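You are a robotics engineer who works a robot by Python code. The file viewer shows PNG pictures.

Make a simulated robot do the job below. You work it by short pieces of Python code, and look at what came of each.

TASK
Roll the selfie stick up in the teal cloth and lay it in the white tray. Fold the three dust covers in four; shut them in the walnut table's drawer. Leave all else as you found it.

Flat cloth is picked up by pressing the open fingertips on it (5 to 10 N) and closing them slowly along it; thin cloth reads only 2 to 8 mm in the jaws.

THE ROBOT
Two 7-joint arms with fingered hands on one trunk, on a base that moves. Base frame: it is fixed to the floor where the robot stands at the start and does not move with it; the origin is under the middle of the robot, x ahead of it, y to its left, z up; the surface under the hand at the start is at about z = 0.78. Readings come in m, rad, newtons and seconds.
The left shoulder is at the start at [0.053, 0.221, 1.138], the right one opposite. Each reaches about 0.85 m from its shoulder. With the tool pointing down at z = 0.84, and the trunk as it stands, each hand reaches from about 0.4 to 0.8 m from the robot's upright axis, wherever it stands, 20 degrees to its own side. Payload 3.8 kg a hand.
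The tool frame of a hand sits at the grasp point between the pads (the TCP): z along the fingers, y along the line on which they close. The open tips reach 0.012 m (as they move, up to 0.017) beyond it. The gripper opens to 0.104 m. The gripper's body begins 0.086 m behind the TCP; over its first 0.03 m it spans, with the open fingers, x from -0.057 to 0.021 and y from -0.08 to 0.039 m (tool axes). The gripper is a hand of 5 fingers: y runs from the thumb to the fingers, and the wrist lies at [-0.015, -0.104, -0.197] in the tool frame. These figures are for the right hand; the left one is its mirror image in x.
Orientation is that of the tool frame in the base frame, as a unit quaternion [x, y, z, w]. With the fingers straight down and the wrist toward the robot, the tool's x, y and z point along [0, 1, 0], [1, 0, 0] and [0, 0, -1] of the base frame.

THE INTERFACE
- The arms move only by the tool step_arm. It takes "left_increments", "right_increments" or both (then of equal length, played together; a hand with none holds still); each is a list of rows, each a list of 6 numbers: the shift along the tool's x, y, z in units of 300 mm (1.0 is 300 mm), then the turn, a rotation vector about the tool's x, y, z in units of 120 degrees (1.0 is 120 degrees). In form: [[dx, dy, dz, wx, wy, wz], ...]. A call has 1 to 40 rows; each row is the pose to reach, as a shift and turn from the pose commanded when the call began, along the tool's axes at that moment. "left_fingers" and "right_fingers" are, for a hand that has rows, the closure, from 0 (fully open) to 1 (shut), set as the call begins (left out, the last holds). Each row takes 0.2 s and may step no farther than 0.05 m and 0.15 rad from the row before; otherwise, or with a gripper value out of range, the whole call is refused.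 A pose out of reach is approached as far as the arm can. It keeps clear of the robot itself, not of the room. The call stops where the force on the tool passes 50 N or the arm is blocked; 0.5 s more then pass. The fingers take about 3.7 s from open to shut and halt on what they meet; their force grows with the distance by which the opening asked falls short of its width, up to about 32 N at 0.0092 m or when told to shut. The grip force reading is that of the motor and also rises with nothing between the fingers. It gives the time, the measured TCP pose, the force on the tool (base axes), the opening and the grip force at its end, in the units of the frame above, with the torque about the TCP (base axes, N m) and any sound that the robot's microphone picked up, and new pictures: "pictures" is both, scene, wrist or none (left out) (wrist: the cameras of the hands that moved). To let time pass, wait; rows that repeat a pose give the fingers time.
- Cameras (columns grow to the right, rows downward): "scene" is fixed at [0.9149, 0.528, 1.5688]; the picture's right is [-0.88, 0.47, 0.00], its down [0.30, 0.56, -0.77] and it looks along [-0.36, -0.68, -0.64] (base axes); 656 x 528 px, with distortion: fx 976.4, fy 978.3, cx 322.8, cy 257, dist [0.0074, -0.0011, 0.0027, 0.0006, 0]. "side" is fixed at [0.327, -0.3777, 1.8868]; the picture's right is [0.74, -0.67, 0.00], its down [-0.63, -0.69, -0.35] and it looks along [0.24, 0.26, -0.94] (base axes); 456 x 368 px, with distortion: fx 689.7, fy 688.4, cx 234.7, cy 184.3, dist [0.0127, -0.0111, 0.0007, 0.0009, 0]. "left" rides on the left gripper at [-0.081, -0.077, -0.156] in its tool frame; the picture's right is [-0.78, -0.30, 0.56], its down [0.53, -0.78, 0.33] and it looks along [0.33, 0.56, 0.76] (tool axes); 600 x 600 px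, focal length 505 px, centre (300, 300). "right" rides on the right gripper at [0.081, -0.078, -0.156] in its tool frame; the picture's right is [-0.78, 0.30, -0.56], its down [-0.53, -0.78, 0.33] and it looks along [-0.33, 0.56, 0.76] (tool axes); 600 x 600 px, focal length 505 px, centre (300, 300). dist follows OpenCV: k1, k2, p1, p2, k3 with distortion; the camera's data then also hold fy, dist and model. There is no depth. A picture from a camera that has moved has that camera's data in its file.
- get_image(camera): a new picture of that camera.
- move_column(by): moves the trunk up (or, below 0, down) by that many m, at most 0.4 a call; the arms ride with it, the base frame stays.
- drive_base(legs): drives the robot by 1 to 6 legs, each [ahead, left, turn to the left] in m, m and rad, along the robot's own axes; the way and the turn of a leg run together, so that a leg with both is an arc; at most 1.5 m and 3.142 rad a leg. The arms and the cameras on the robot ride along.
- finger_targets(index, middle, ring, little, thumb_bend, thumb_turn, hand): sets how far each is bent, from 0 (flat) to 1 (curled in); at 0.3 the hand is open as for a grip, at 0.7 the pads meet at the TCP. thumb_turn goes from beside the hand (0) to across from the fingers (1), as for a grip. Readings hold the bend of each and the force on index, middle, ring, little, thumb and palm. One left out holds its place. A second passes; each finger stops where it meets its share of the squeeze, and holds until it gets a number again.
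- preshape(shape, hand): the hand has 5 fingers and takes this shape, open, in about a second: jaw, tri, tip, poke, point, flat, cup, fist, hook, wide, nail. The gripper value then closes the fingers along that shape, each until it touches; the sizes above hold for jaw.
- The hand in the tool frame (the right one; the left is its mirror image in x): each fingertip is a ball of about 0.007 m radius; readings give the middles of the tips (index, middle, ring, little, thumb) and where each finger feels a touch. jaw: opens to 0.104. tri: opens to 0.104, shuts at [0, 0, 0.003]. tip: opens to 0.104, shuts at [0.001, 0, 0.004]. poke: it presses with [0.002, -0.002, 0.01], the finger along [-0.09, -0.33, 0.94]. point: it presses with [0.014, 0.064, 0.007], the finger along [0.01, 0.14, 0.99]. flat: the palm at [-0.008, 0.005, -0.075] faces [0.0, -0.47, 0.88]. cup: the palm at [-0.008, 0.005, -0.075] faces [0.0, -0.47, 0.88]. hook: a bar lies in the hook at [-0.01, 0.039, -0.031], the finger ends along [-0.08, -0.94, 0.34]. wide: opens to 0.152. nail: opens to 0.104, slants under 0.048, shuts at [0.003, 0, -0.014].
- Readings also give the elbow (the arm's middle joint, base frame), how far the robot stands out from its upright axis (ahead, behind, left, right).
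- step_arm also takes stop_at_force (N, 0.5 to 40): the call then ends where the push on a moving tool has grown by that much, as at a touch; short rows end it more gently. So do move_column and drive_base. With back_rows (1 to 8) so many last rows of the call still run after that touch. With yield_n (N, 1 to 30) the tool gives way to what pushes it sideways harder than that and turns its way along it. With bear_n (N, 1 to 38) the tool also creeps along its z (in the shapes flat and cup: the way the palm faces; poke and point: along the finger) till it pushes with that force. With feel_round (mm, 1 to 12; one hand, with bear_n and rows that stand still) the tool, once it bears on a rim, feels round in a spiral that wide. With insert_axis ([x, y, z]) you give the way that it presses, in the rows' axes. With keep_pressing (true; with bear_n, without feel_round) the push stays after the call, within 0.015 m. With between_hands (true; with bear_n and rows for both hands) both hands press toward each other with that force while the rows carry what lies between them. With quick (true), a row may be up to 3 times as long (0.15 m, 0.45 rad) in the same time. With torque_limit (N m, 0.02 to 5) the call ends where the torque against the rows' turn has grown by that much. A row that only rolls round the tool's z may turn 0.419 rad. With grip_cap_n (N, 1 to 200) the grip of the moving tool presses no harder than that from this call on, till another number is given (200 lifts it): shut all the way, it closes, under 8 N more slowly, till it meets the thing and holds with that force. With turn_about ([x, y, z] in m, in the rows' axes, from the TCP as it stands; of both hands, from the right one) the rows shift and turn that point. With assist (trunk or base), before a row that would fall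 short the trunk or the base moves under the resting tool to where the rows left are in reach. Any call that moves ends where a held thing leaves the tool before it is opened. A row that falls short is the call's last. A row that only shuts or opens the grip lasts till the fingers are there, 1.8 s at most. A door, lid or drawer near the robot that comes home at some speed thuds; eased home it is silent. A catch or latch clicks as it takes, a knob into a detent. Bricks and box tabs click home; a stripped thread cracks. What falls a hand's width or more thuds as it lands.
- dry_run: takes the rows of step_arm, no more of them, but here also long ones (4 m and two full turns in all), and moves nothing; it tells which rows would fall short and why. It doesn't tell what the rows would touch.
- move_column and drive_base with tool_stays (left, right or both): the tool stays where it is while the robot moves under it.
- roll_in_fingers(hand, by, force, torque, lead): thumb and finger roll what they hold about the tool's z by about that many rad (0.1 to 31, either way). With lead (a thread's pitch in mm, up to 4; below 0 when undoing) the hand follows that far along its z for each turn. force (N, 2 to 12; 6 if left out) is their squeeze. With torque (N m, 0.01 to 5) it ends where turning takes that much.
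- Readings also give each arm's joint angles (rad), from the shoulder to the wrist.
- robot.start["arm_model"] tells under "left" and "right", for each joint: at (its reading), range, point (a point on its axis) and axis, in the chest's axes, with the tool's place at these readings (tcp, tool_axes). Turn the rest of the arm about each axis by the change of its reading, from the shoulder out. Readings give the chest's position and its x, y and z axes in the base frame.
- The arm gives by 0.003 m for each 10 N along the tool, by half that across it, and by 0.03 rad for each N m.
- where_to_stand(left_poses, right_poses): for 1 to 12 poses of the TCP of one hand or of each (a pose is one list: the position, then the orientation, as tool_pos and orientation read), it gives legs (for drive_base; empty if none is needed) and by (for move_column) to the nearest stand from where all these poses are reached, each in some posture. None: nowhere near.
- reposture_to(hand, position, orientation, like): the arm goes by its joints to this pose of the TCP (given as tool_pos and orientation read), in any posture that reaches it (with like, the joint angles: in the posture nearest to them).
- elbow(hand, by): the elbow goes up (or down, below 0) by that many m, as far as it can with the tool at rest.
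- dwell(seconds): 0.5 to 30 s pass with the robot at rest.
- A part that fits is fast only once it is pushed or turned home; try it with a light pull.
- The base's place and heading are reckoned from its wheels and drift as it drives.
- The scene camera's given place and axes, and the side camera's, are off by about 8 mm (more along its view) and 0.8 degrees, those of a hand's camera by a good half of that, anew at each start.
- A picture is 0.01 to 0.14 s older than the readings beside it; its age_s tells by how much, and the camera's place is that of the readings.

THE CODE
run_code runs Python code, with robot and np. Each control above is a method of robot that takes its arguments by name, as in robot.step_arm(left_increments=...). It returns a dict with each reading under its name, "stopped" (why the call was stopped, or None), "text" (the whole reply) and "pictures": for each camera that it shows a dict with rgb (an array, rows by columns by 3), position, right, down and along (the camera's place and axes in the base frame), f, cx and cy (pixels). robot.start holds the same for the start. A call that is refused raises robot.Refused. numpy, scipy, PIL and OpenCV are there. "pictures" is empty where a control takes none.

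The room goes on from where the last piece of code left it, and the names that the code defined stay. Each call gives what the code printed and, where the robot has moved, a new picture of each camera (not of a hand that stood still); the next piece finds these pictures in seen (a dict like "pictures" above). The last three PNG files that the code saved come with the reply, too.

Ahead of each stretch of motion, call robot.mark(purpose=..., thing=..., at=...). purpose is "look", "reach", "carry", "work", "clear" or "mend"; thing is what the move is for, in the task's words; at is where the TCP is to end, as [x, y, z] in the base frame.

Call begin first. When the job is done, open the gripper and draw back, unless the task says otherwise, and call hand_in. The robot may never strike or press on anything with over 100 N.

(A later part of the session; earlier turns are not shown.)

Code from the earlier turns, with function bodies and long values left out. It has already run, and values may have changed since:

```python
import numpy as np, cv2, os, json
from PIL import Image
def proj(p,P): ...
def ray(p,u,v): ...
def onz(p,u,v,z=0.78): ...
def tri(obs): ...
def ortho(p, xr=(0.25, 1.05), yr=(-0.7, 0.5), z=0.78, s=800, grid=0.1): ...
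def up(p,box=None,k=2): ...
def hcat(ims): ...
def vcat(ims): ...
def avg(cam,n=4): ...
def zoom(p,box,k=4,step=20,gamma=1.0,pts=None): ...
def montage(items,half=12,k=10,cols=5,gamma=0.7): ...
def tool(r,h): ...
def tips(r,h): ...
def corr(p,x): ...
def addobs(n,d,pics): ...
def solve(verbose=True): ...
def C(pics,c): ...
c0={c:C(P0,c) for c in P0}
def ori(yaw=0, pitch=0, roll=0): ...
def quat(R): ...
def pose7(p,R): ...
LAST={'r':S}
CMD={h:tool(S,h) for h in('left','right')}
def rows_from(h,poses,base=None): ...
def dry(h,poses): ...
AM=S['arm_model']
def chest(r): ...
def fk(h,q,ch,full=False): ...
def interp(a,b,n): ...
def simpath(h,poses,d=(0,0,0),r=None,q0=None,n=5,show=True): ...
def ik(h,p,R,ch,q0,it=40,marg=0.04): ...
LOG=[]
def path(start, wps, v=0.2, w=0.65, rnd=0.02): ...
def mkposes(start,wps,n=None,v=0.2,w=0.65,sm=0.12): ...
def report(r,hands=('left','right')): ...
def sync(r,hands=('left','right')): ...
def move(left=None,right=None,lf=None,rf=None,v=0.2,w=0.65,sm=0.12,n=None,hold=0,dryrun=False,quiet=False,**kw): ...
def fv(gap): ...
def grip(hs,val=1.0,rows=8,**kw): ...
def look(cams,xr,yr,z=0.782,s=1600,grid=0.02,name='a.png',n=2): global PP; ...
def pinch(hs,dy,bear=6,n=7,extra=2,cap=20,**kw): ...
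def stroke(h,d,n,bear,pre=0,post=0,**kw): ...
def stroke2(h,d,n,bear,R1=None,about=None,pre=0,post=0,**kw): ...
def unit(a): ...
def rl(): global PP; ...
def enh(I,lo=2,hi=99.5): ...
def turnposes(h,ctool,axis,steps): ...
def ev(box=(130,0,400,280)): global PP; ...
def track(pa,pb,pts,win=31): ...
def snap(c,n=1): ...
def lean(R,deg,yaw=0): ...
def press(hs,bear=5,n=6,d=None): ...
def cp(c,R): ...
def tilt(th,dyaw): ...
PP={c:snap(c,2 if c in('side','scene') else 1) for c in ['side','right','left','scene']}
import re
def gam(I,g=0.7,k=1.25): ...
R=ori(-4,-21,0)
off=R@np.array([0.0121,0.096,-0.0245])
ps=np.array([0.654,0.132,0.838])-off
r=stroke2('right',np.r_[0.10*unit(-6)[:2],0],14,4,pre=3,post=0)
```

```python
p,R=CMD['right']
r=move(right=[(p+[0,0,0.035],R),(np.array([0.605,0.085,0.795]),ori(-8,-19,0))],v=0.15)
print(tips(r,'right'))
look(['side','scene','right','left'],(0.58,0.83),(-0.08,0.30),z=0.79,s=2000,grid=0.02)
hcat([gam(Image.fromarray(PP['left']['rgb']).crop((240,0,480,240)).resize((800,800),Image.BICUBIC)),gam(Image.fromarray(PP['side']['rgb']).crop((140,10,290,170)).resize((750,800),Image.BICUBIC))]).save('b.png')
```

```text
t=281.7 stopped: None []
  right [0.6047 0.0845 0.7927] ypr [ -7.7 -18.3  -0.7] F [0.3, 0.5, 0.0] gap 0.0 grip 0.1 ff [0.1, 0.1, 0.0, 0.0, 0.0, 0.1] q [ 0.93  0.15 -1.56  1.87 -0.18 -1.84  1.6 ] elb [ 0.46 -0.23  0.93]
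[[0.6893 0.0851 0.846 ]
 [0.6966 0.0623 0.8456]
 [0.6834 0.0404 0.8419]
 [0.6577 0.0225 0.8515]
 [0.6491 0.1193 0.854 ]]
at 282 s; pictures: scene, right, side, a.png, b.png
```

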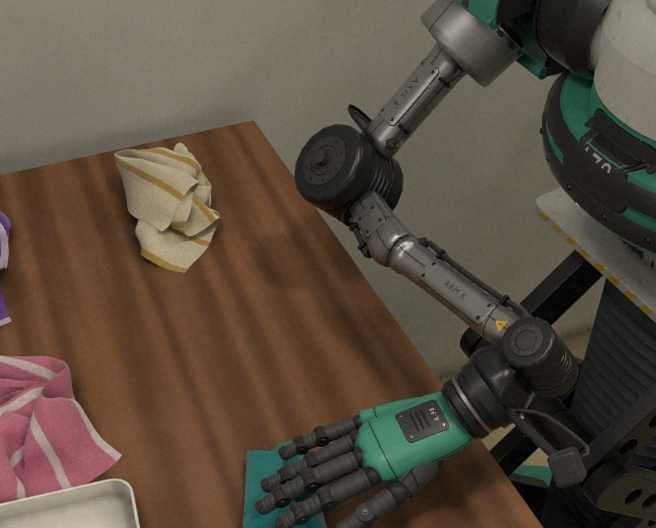

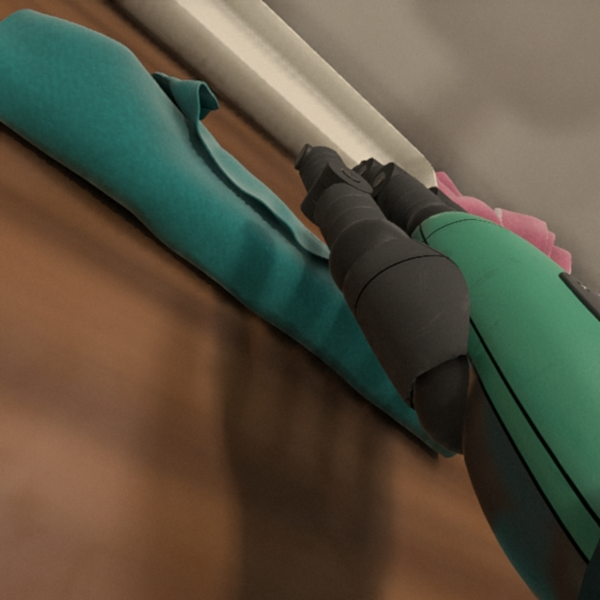

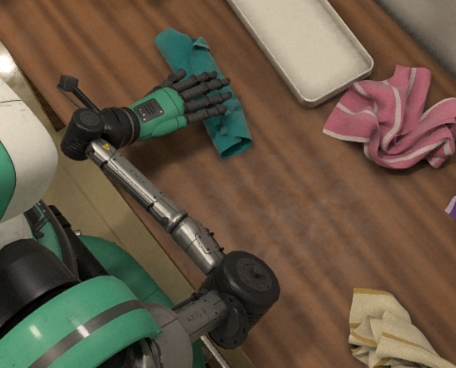

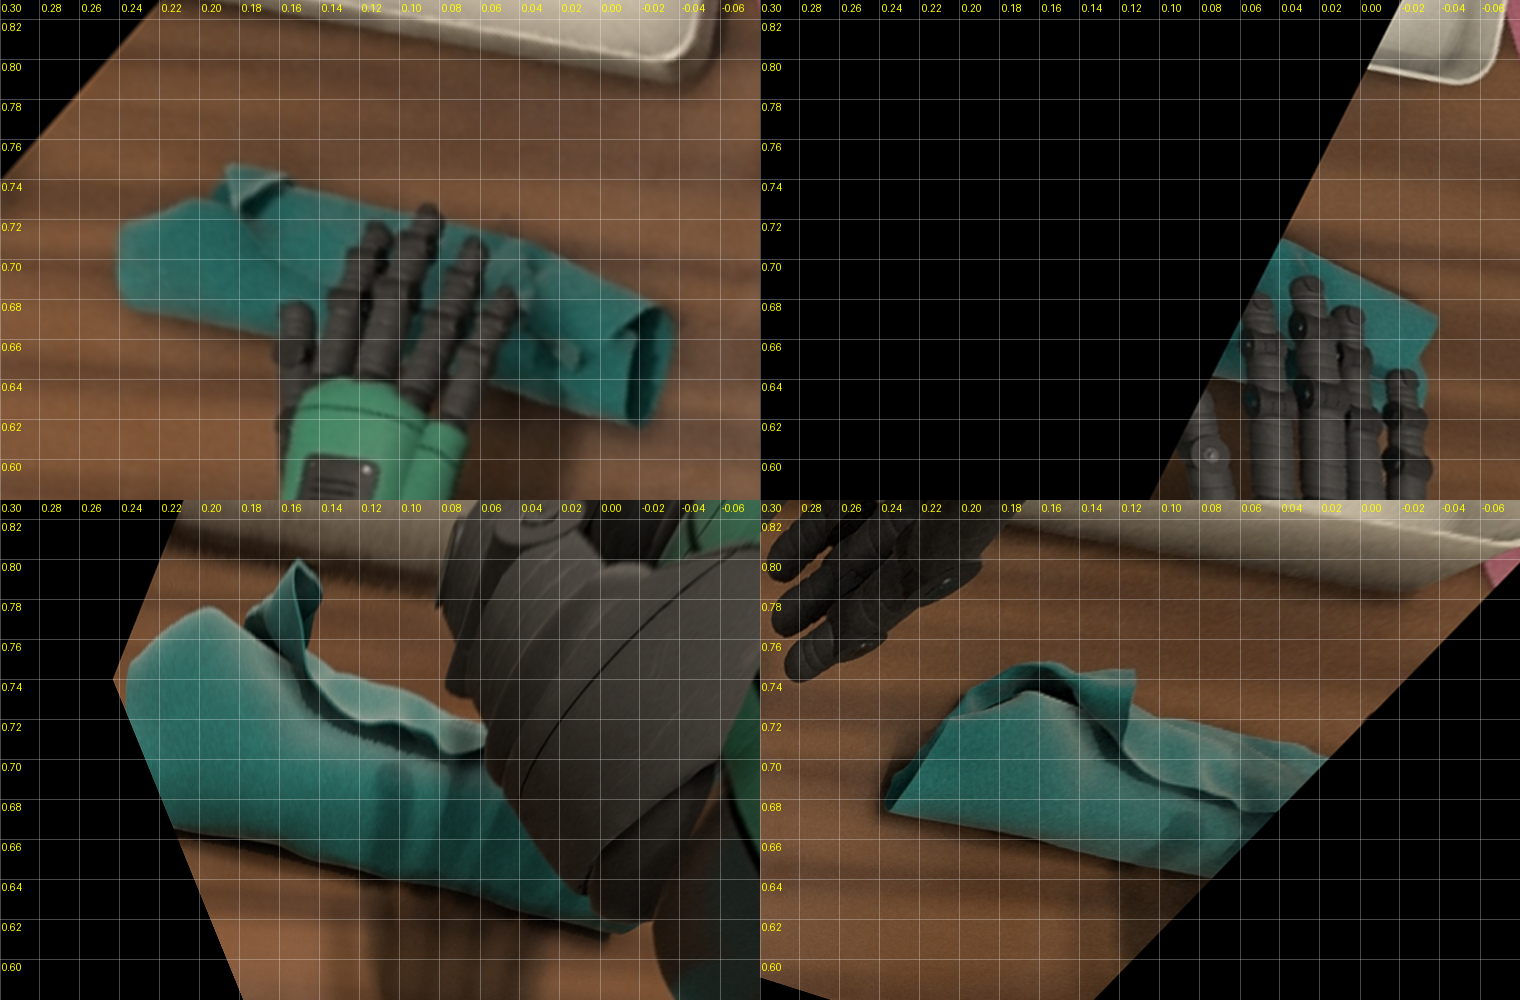

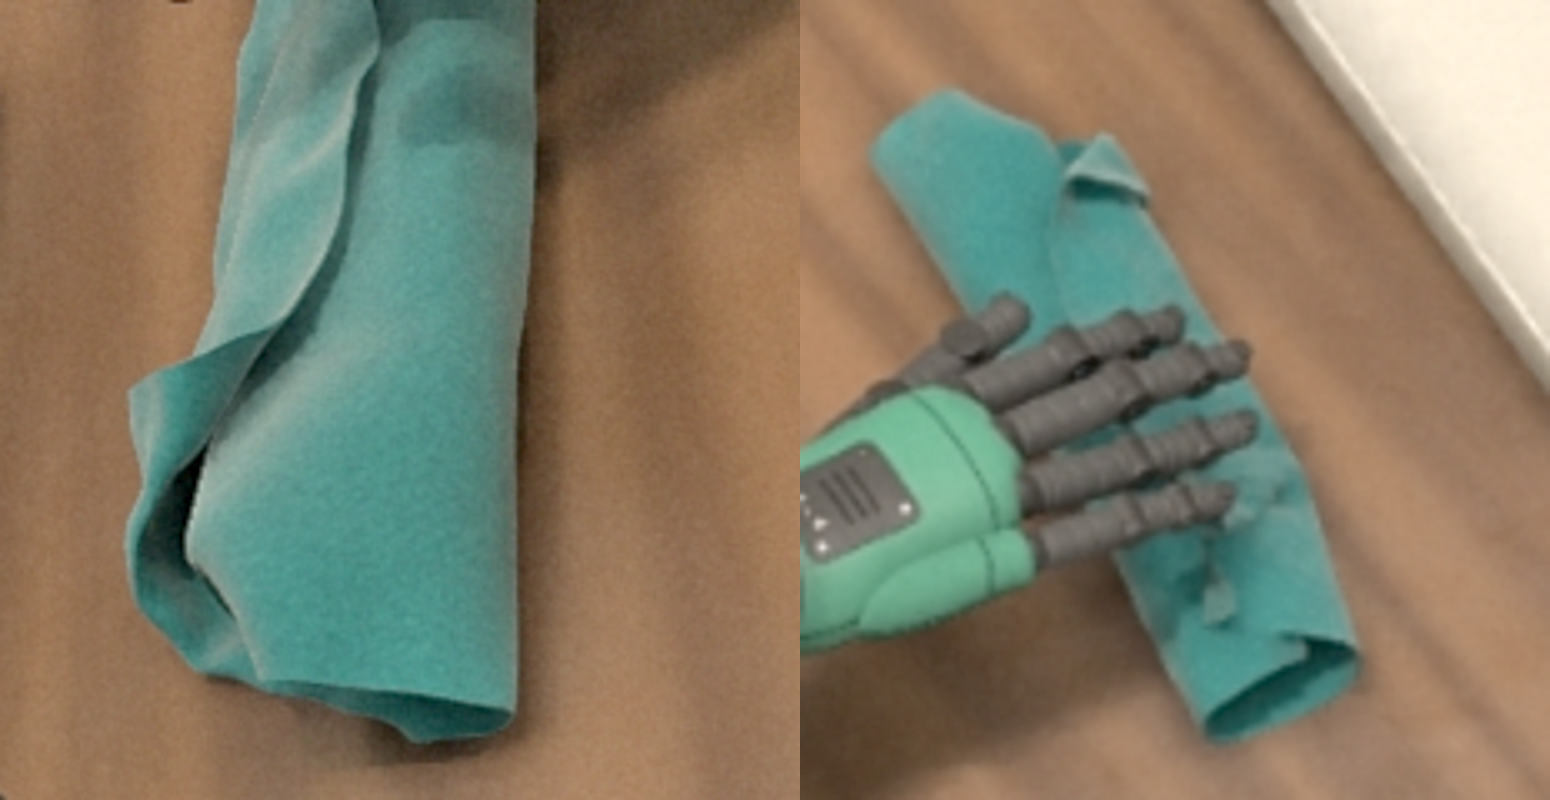

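```python
R=ori(-10,-20,0); off=R@np.array([0.0121,0.096,-0.0245])
ps=np.array([0.692,0.098,0.826])-off
r=move(right=[(ps,R)],v=0.08,quiet=True)
r=move(right=[(ps+[0,0,-0.02],R)],v=0.04,stop_at_force=3); sync(r,['right'])
print(tips(r,'right'),r['right_moment'],r.get('right_touch'))
if tips(r,'right')[0][2]>0.808:
    r=stroke2('right',np.r_[0.09*unit(-10)[:2],0],13,4,pre=2,post=0)
look(['side','scene','right','left'],(0.60,0.85),(-0.08,0.30),z=0.79,s=2000,grid=0.02)
```

```text
t=284.3 stopped: stopped in row 4 (right hand): the force on the tool changed by as much as was asked; the commanded pose now lies on the row's line, as far along as the tool got []
  right [0.6101 0.0992 0.7584] ypr [ -9.8 -19.3  -0.9] F [0.6, 0.3, 1.0] gap 0.0 grip 0.1 ff [0.0, 0.1, 0.1, 0.0, 0.0, 0.0] q [ 0.9   0.07 -1.6   1.71 -0.22 -1.79  1.67] elb [ 0.45 -0.21  0.92]
[[0.6939 0.0973 0.8131]
 [0.7002 0.0738 0.8129]
 [0.6873 0.0543 0.8118]
 [0.6598 0.0356 0.8183]
 [0.6533 0.1324 0.8198]] [-0.05, 0.05, -0.05] None
t=287.8 stopped: None []
  right [0.6962 0.0848 0.7511] ypr [ -9.8 -19.8  -0.3] F [-0.7, -0.1, 4.9] gap 0.0 grip 0.0 ff [0.0, 0.0, 0.1, 0.0, 0.2, 0.0] q [ 0.96  0.1  -1.5   1.53 -0.18 -1.57  1.62] elb [ 0.46 -0.22  0.94]
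None [0.16, -0.12, 0.04] 
 [[0.7795 0.0824 0.806 ]
 [0.7858 0.0592 0.8063]
 [0.7731 0.0381 0.8072]
 [0.7454 0.0208 0.811 ]
 [0.7407 0.1179 0.8146]]
at 288 s; pictures: scene, right, side, a.png
```

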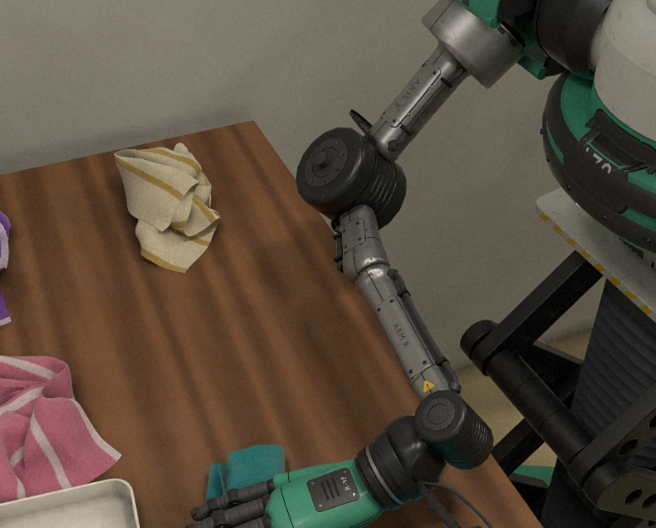

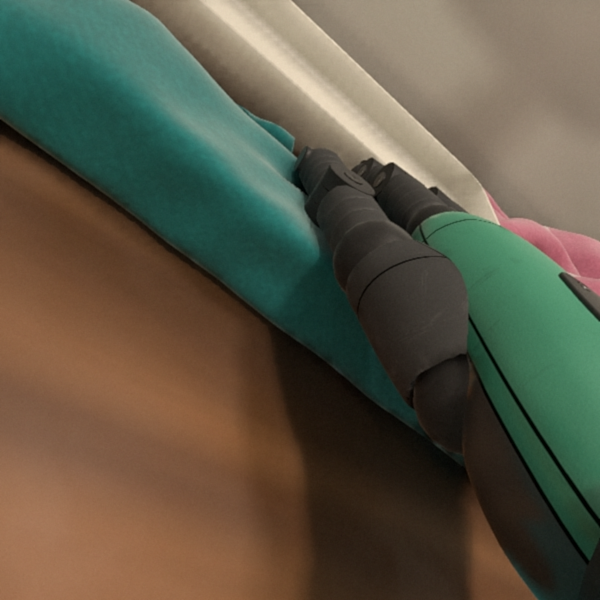

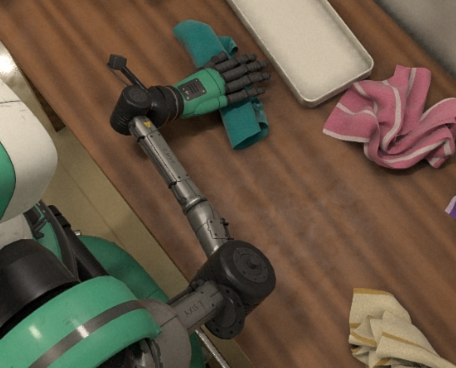

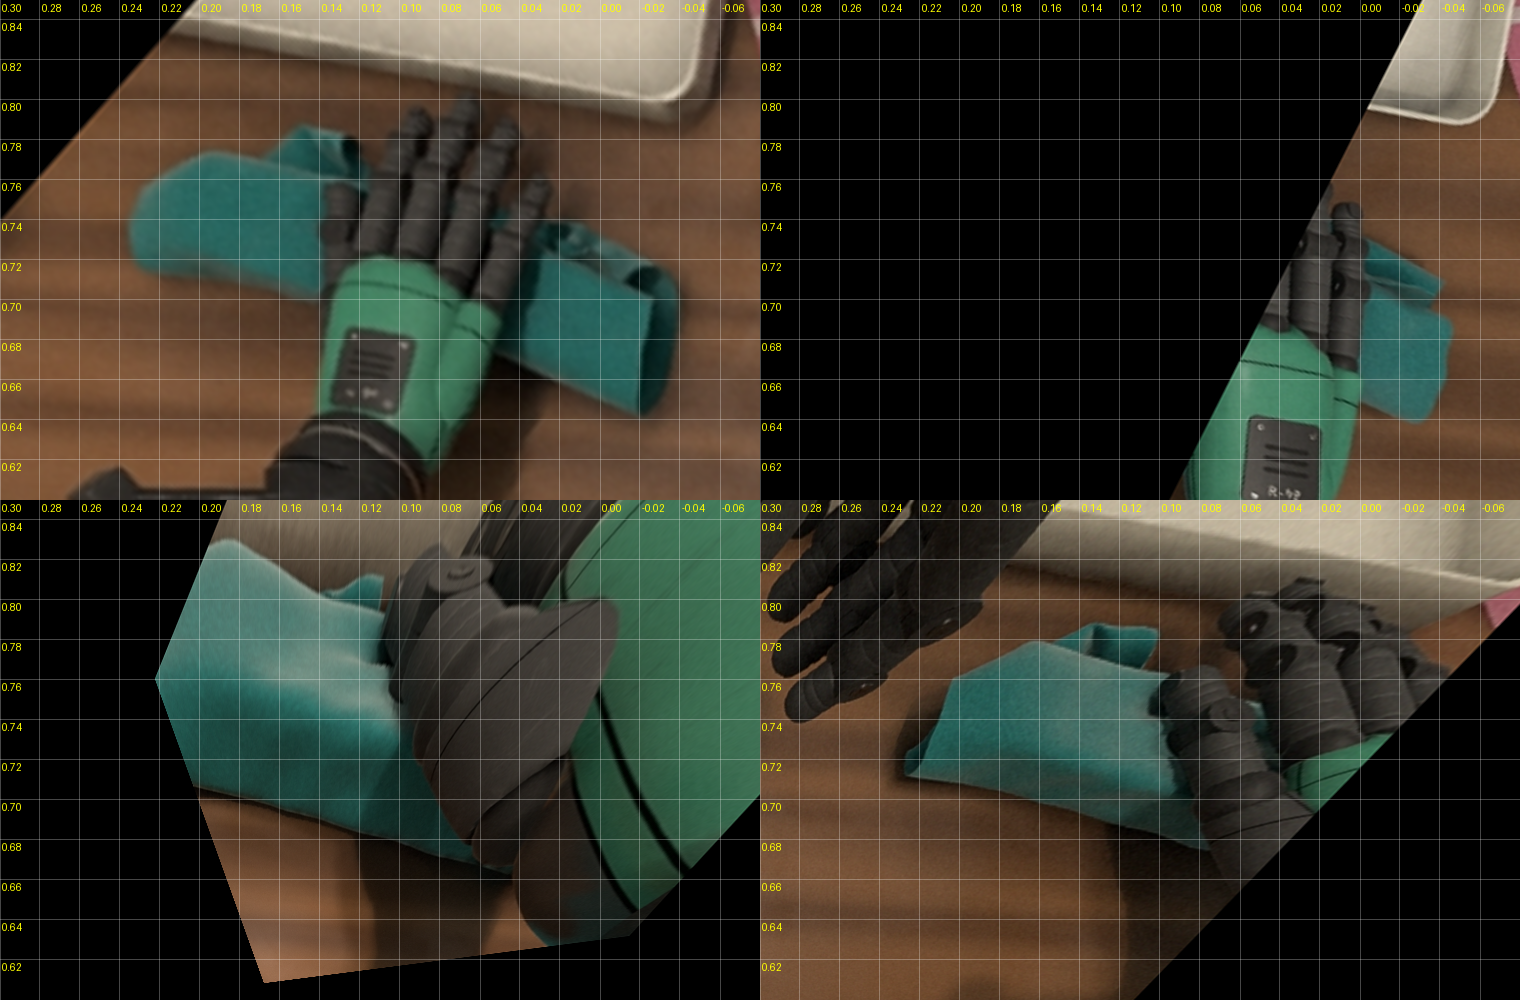

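```python
a=ortho(c0['side'],(0.76,1.06),(-0.12,0.26),z=0.805,s=2000,grid=0.02); b=ortho(PP['side'],(0.76,1.06),(-0.12,0.26),z=0.805,s=2000,grid=0.02)
hcat([a,b]).save('a.png')
ortho(PP['left'],(0.76,1.06),(-0.12,0.36),z=0.805,s=2000,grid=0.02).save('b.png')
for i in range(len(LOG)-16,len(LOG)):
    l=LOG[i]; print(i,re.search(r'clock: (.*)',l).group(1),re.search(r'left_tool_pos: (.*)',l).group(1),[x for x in l.split('\n') if 'sound' in x or 'heard' in x or 'thud' in x])
```

```text
81 253.2 [0.9395, 0.1263, 0.8235] []
82 255.0 [0.9392, 0.1266, 0.7931] []
83 257.4 [0.9391, 0.1266, 0.7957] []
84 260.4 [0.7003, 0.1103, 0.845] []
85 261.9 [0.6476, 0.1104, 0.8079] []
86 263.3 [0.6486, 0.1104, 0.8069] []
87 265.5 [0.6482, 0.11, 0.8061] []
88 267.0 [0.6484, 0.11, 0.8058] []
89 269.8 [0.6143, 0.2103, 0.8696] []
90 273.9 [0.699, 0.3501, 0.8592] []
91 275.8 [0.6989, 0.3501, 0.8591] []
92 279.9 [0.6982, 0.35, 0.8594] []
93 281.7 [0.6988, 0.3502, 0.8592] []
94 282.9 [0.6987, 0.3503, 0.8593] []
95 284.3 [0.6988, 0.3503, 0.859] []
96 287.8 [0.6983, 0.3502, 0.8594] []
at 288 s; pictures: a.png, b.png
```

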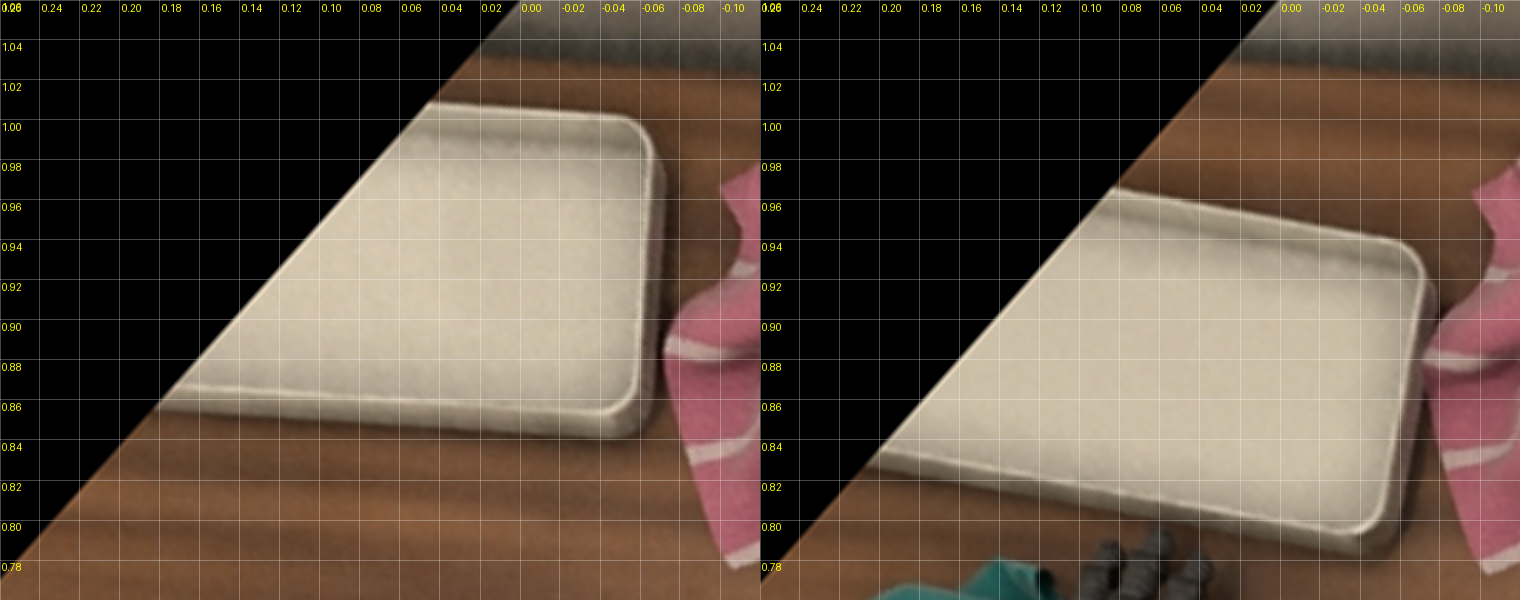

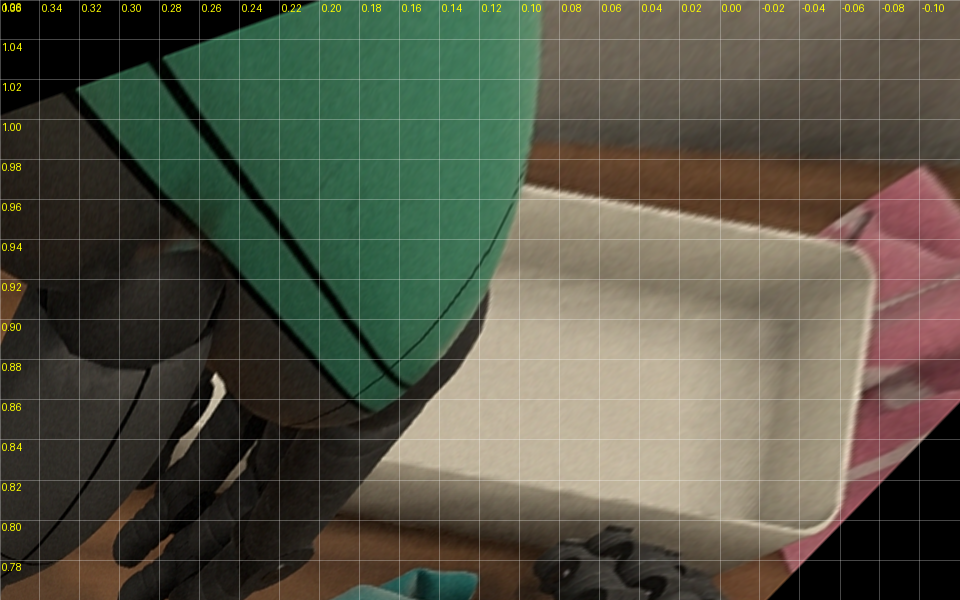

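```python
MT=np.array([-0.0106,0.1062,-0.0194])   # right middle fingertip, flat shape
def tp(t,R): return (np.array(t,float)-R@MT,R)
p,R=CMD['right']
Rp=ori(-6,12,0)
way=[(p+[0,0,0.025],R),tp([0.792,0.085,0.825],ori(-7,0,0)),tp([0.797,0.09,0.796],Rp)]
print(dry('right',way+[tp([0.852,0.087,0.796],Rp),tp([0.80,0.09,0.84],Rp),tp([0.70,0.10,0.83],Rp),tp([0.70,0.10,0.79],Rp),tp([0.61,0.11,0.79],Rp)]).split('fingertips')[0])
robot.mark(purpose='mend',thing='white tray: push it back to its place',at=[float(x) for x in tp([0.852,0.087,0.796],Rp)[0]])
r=move(right=way,v=0.12)
print(tips(r,'right'))
if r['stopped'] is None:
    r=move(right=[tp([0.840,0.088,0.796],Rp)],v=0.04,sm=0.05)
    print(tips(r,'right'))
PP={c:snap(c,2) for c in ['side']}
a=ortho(c0['side'],(0.66,1.06),(-0.12,0.26),z=0.805,s=2000,grid=0.02); b=ortho(PP['side'],(0.66,1.06),(-0.12,0.26),z=0.805,s=2000,grid=0.02)
hcat([a,b]).save('a.png')
```

```text
every row is in reach
right 
t=290.0 stopped: None []
  right [0.6912 0.1117 0.7967] ypr [-6.  12.2 -0.4] F [0.3, 0.0, -0.2] gap 0.0 grip 0.2 ff [0.0, 0.0, 0.0, 0.0, 0.0, 0.0] q [ 1.04 -0.03 -1.16  1.37  0.39 -1.64  1.21] elb [ 0.48 -0.19  0.97]
[[0.7909 0.1133 0.7995]
 [0.7974 0.0906 0.7943]
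 [0.788  0.0685 0.7999]
 [0.7672 0.0489 0.8161]
 [0.7604 0.1455 0.8303]]
t=291.9 stopped: None []
  right [0.7341 0.1101 0.7957] ypr [-6.  12.2 -0.4] F [0.0, 0.0, -0.2] gap 0.0 grip 0.0 ff [0.0, 0.2, 0.0, 0.0, 0.1, 0.0] q [ 1.25 -0.03 -1.33  1.18  0.63 -1.48  1.25] elb [ 0.51 -0.18  1.01]
[[0.8338 0.1117 0.7985]
 [0.8401 0.0875 0.7923]
 [0.8309 0.0669 0.7989]
 [0.8101 0.0473 0.8151]
 [0.8033 0.1439 0.8293]]
at 292 s; pictures: scene, right, side, a.png
```

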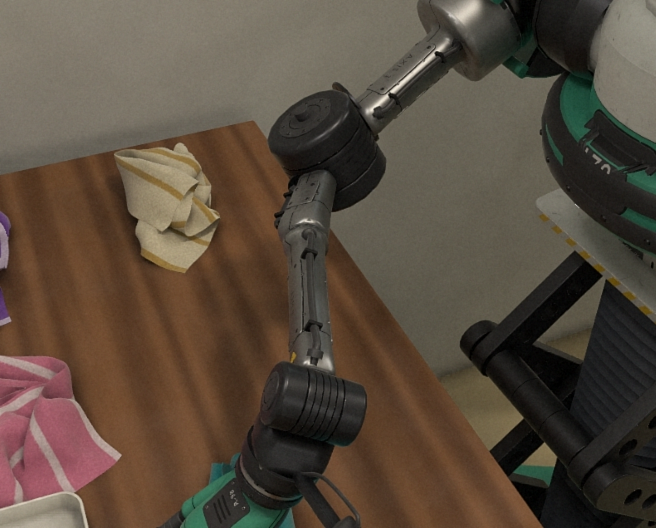

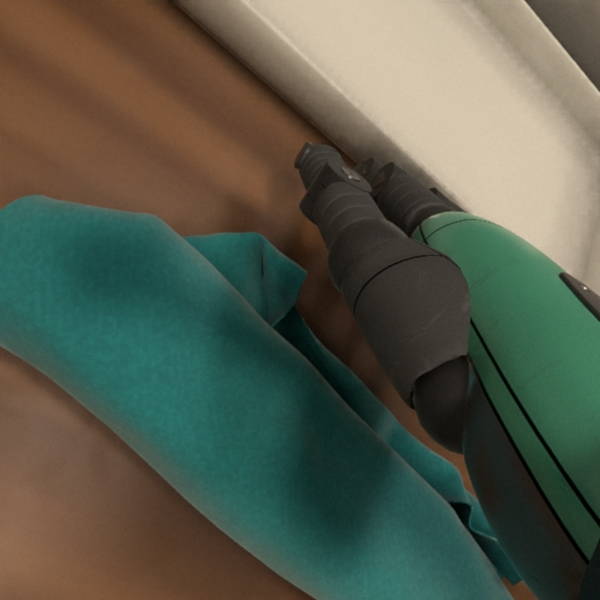

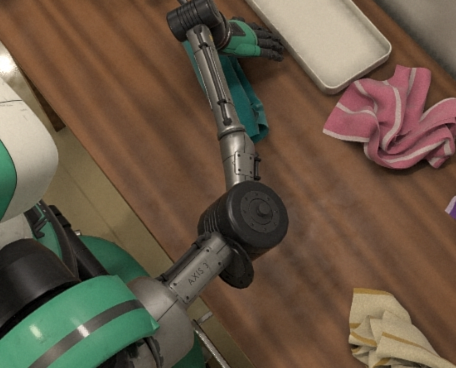

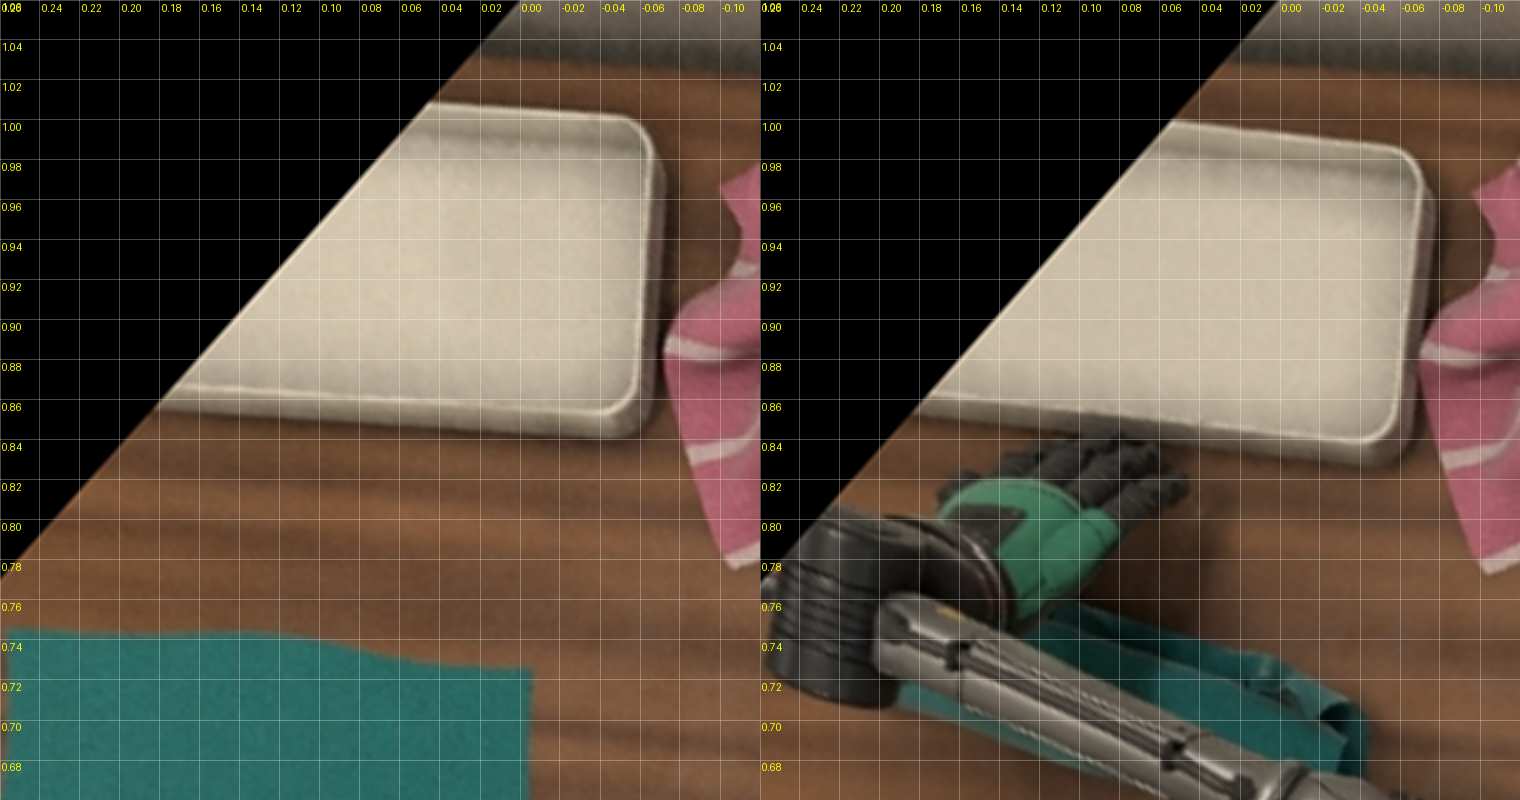

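```python
r=move(right=[tp([0.849,0.087,0.796],Rp)],v=0.04,sm=0.05,quiet=True)
robot.mark(purpose='mend',thing='teal cloth roll: draw it back for room',at=[float(x) for x in tp([0.70,0.10,0.79],Rp)[0]])
r=move(right=[tp([0.835,0.088,0.815],Rp),tp([0.79,0.092,0.845],Rp),tp([0.71,0.10,0.845],Rp),tp([0.698,0.10,0.83],Rp)],v=0.15)
print(tips(r,'right'))
look(['side','scene','right','left'],(0.62,0.90),(-0.08,0.30),z=0.79,s=2000,grid=0.02)
```

```text
t=294.6 stopped: None []
  right [0.5926 0.1214 0.8308] ypr [-6.  12.2 -0.4] F [0.3, 0.4, -0.2] gap 0.0 grip 0.0 ff [0.0, 0.0, 0.0, 0.0, 0.0, 0.1] q [ 1.23  0.06 -1.43  1.73  0.66 -1.78  1.6 ] elb [ 0.51 -0.21  1.01]
[[0.6923 0.123  0.8336]
 [0.6987 0.0982 0.8279]
 [0.6894 0.0782 0.834 ]
 [0.6686 0.0586 0.8502]
 [0.6618 0.1552 0.8644]]
at 295 s; pictures: scene, right, side, a.png
```

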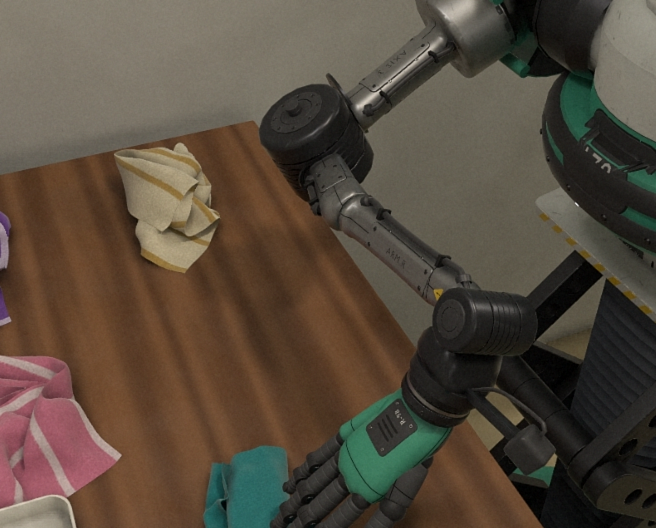

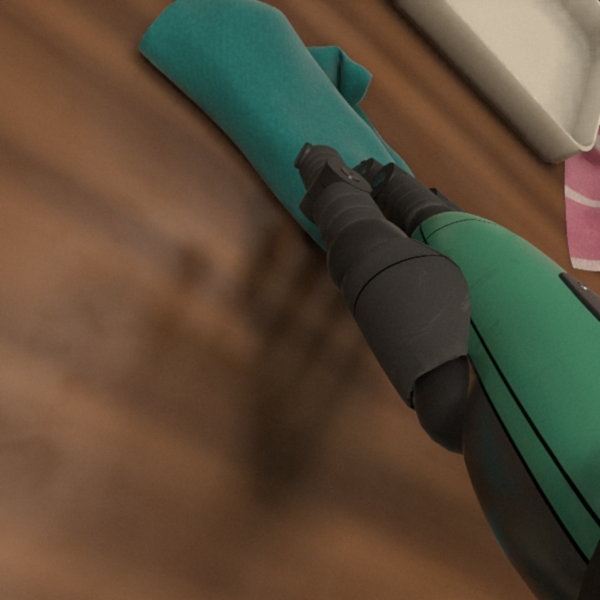

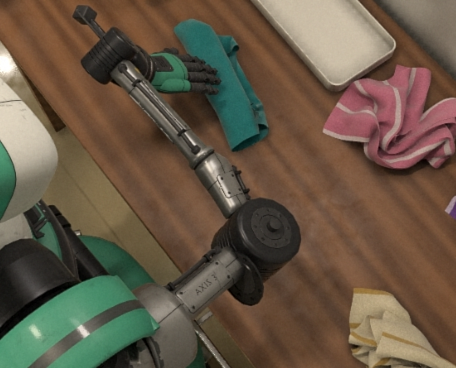

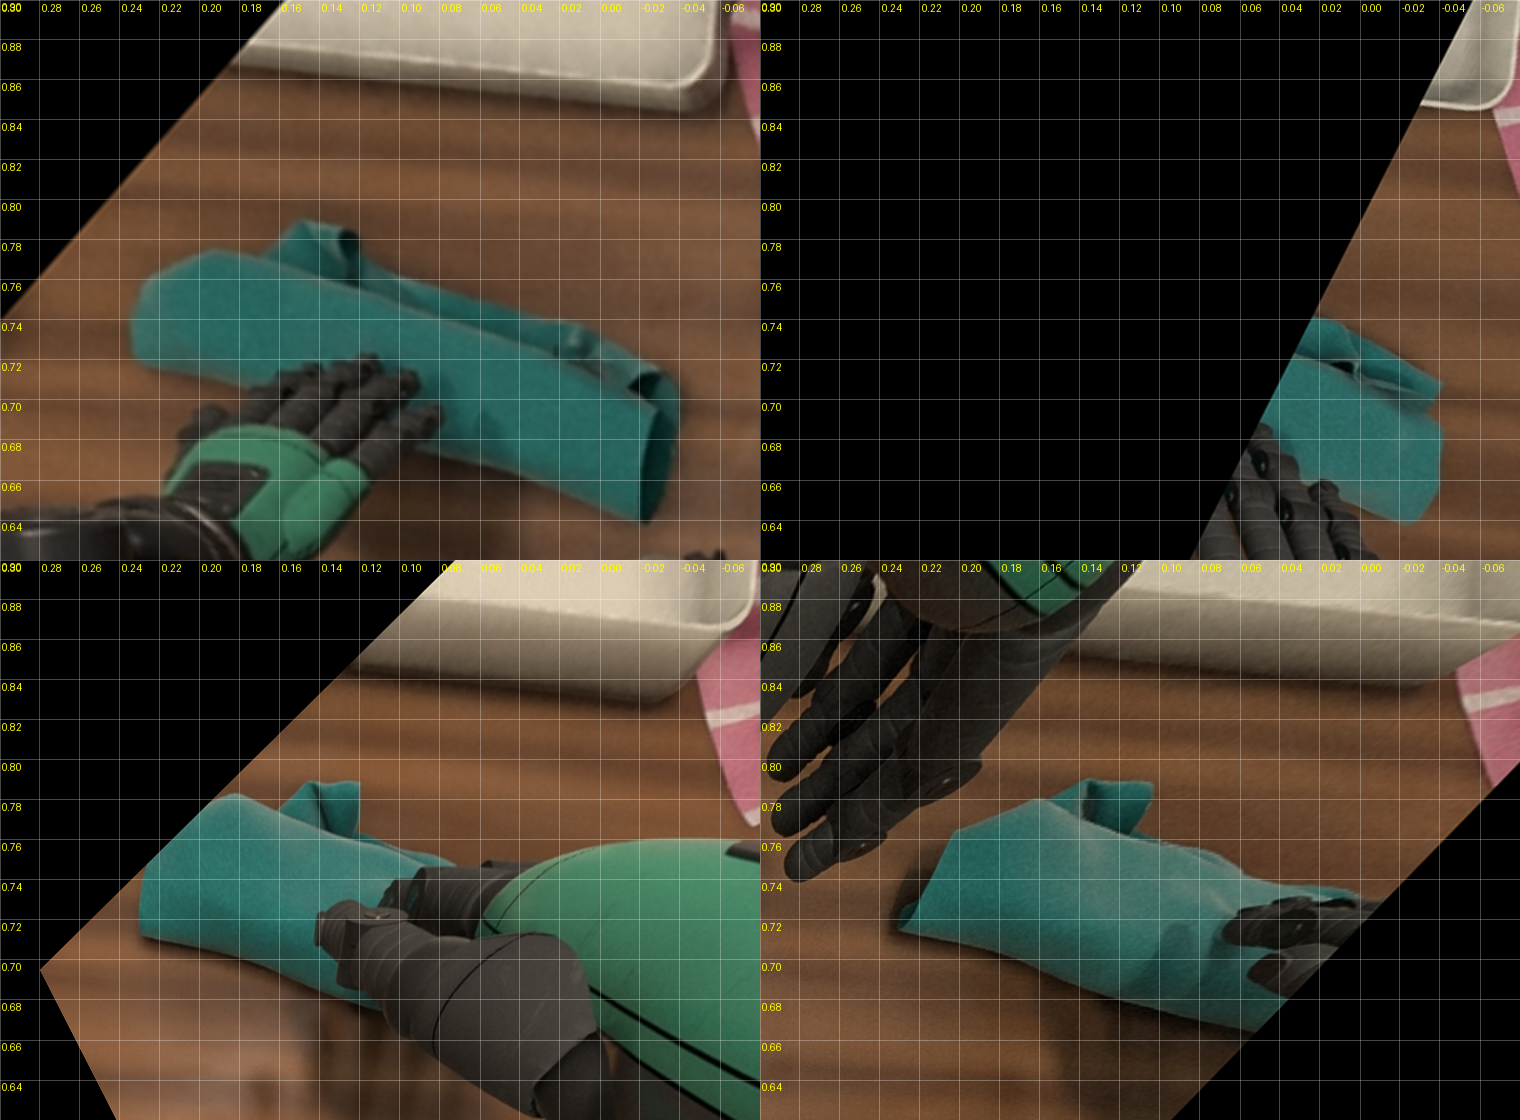

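```python
r=move(right=[tp([0.692,0.10,0.80],Rp)],v=0.08,quiet=True)
r=move(right=[tp([0.691,0.10,0.783],Rp)],v=0.04,stop_at_force=2); sync(r,['right'])
print(tips(r,'right'),r['right_moment'],r.get('right_touch'))
if tips(r,'right')[1][2]<0.80:
    r=stroke2('right',np.array([-0.07,0.006,0]),8,2.5,pre=1,post=0)
look(['side','scene','right','left'],(0.56,0.84),(-0.08,0.30),z=0.79,s=2000,grid=0.02)
```

```text
t=296.7 stopped: stopped in row 1 (right hand): the force on the tool changed by as much as was asked; the commanded pose now lies on the row's line, as far along as the tool got []
  right [0.5904 0.1224 0.8101] ypr [-6.1  7.9 -0.4] F [1.8, -0.1, 7.2] gap 0.0 grip 0.1 ff [0.0, 0.9, 0.0, 0.0, 0.1, 0.1] q [ 1.21  0.06 -1.5   1.74  0.56 -1.75  1.65] elb [ 0.5  -0.21  1.  ]
[[0.6897 0.1238 0.8203]
 [0.6952 0.1013 0.8149]
 [0.6865 0.0803 0.8203]
 [0.6646 0.0596 0.8356]
 [0.657  0.1563 0.8485]] [-0.15, -0.74, 0.03] [None, [-0.0097, 0.106, -0.012], None, None, None]
at 297 s; pictures: scene, right, side, a.png
```

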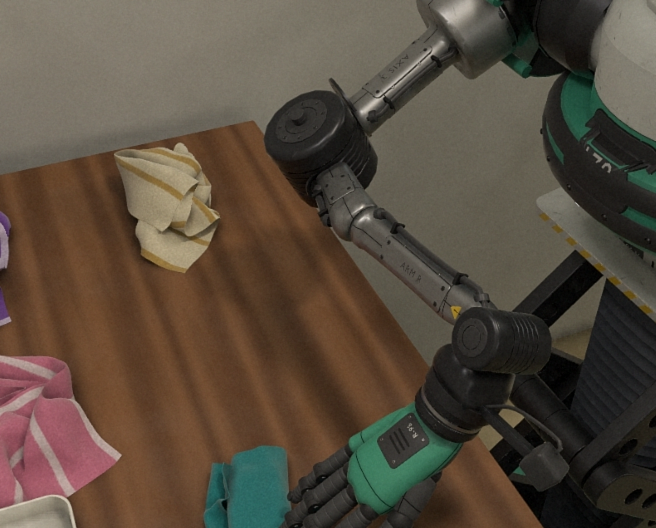

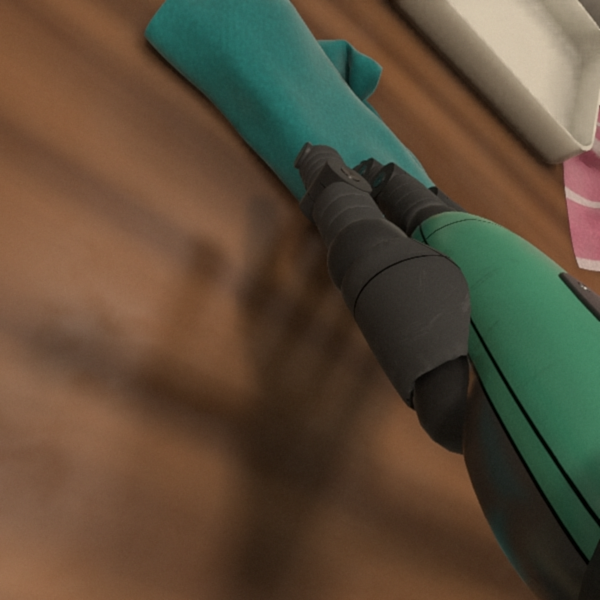

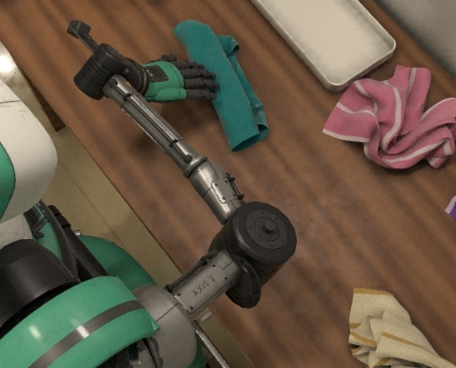

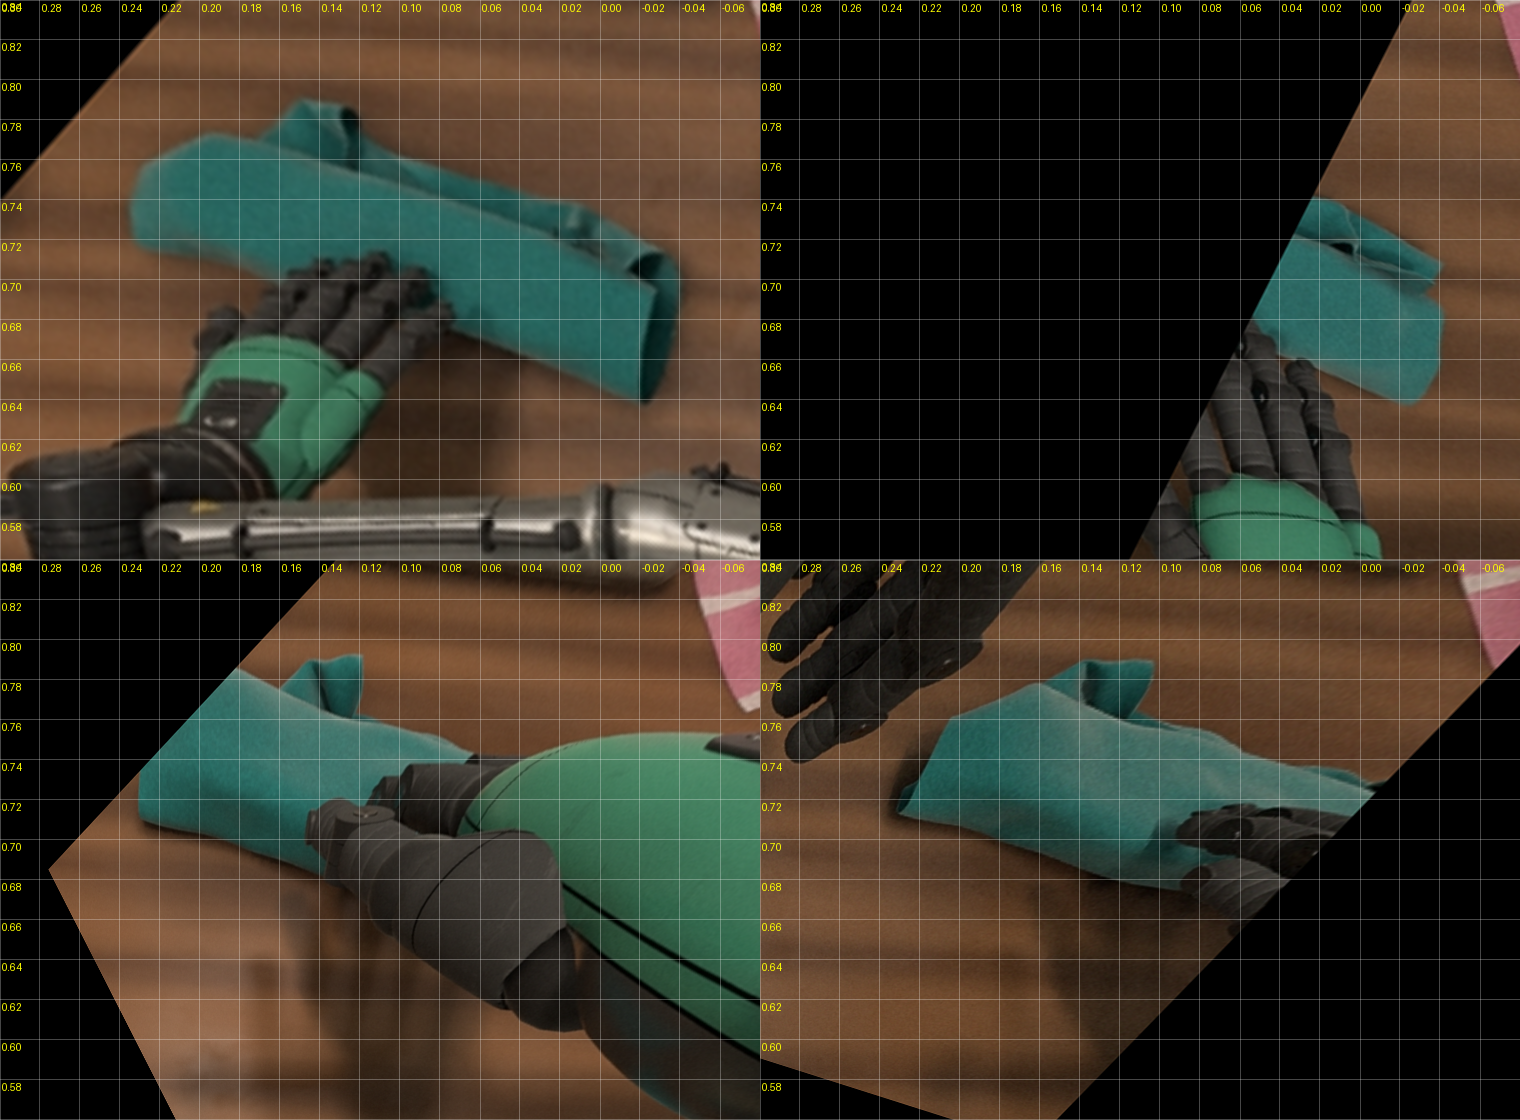

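```python
p,R=CMD['right']
Rs=ori(-8,-21,0)
robot.mark(purpose='mend',thing='teal cloth roll: unroll to the first turn',at=[0.58,0.125,0.752])
r=move(right=[(p+[0,0,0.02],R),(np.array([0.67,0.115,0.795]),ori(-8,-15,0)),(np.array([0.70,0.112,0.772]),Rs)],v=0.15,quiet=True)
r=move(right=[(np.array([0.70,0.112,0.745]),Rs)],v=0.04,stop_at_force=2.5); sync(r,['right'])
print(tips(r,'right'),r['right_moment'],r.get('right_touch'))
r=stroke2('right',np.r_[-0.115*unit(-8)[:2],0],15,4,pre=2,post=0)
look(['side','scene','right','left'],(0.56,0.84),(-0.08,0.30),z=0.79,s=2000,grid=0.02)
hcat([gam(Image.fromarray(PP['left']['rgb']).crop((260,0,520,260)).resize((800,800),Image.BICUBIC)),gam(Image.fromarray(PP['side']['rgb']).crop((130,20,290,180)).resize((800,800),Image.BICUBIC))]).save('b.png')
```

```text
t=300.2 stopped: stopped in row 5 (right hand): the force on the tool changed by as much as was asked; the commanded pose now lies on the row's line, as far along as the tool got []
  right [0.697 0.113 0.751] ypr [ -8.  -19.4   0.1] F [0.8, 0.2, 2.9] gap 0.0 grip 0.1 ff [0.0, 0.1, 0.0, 0.1, 0.4, 0.0] q [ 1.2   0.01 -1.76  1.45  0.09 -1.54  1.82] elb [ 0.5  -0.2   0.99]
[[0.7806 0.1132 0.8054]
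 [0.787  0.0892 0.7986]
 [0.7762 0.0696 0.8062]
 [0.7487 0.0504 0.8102]
 [0.7397 0.1471 0.8141]] [0.07, 0.03, -0.05] None
t=304.1 stopped: None []
  right [0.5833 0.1286 0.7544] ypr [ -7.8 -19.4  -0.2] F [1.1, -0.3, 2.0] gap 0.096 grip 0.1 ff [0.1, 0.0, 0.1, 0.0, 0.0, 0.0] q [ 1.08 -0.04 -1.81  1.68 -0.01 -1.83  1.88] elb [ 0.48 -0.18  0.96]
None [-0.04, -0.05, 0.04] 
 [[0.6662 0.1281 0.81  ]
 [0.6744 0.1051 0.8088]
 [0.6625 0.0849 0.8108]
 [0.6344 0.0657 0.8133]
 [0.626  0.163  0.8173]]
at 305 s; pictures: scene, right, side, a.png, b.png
```

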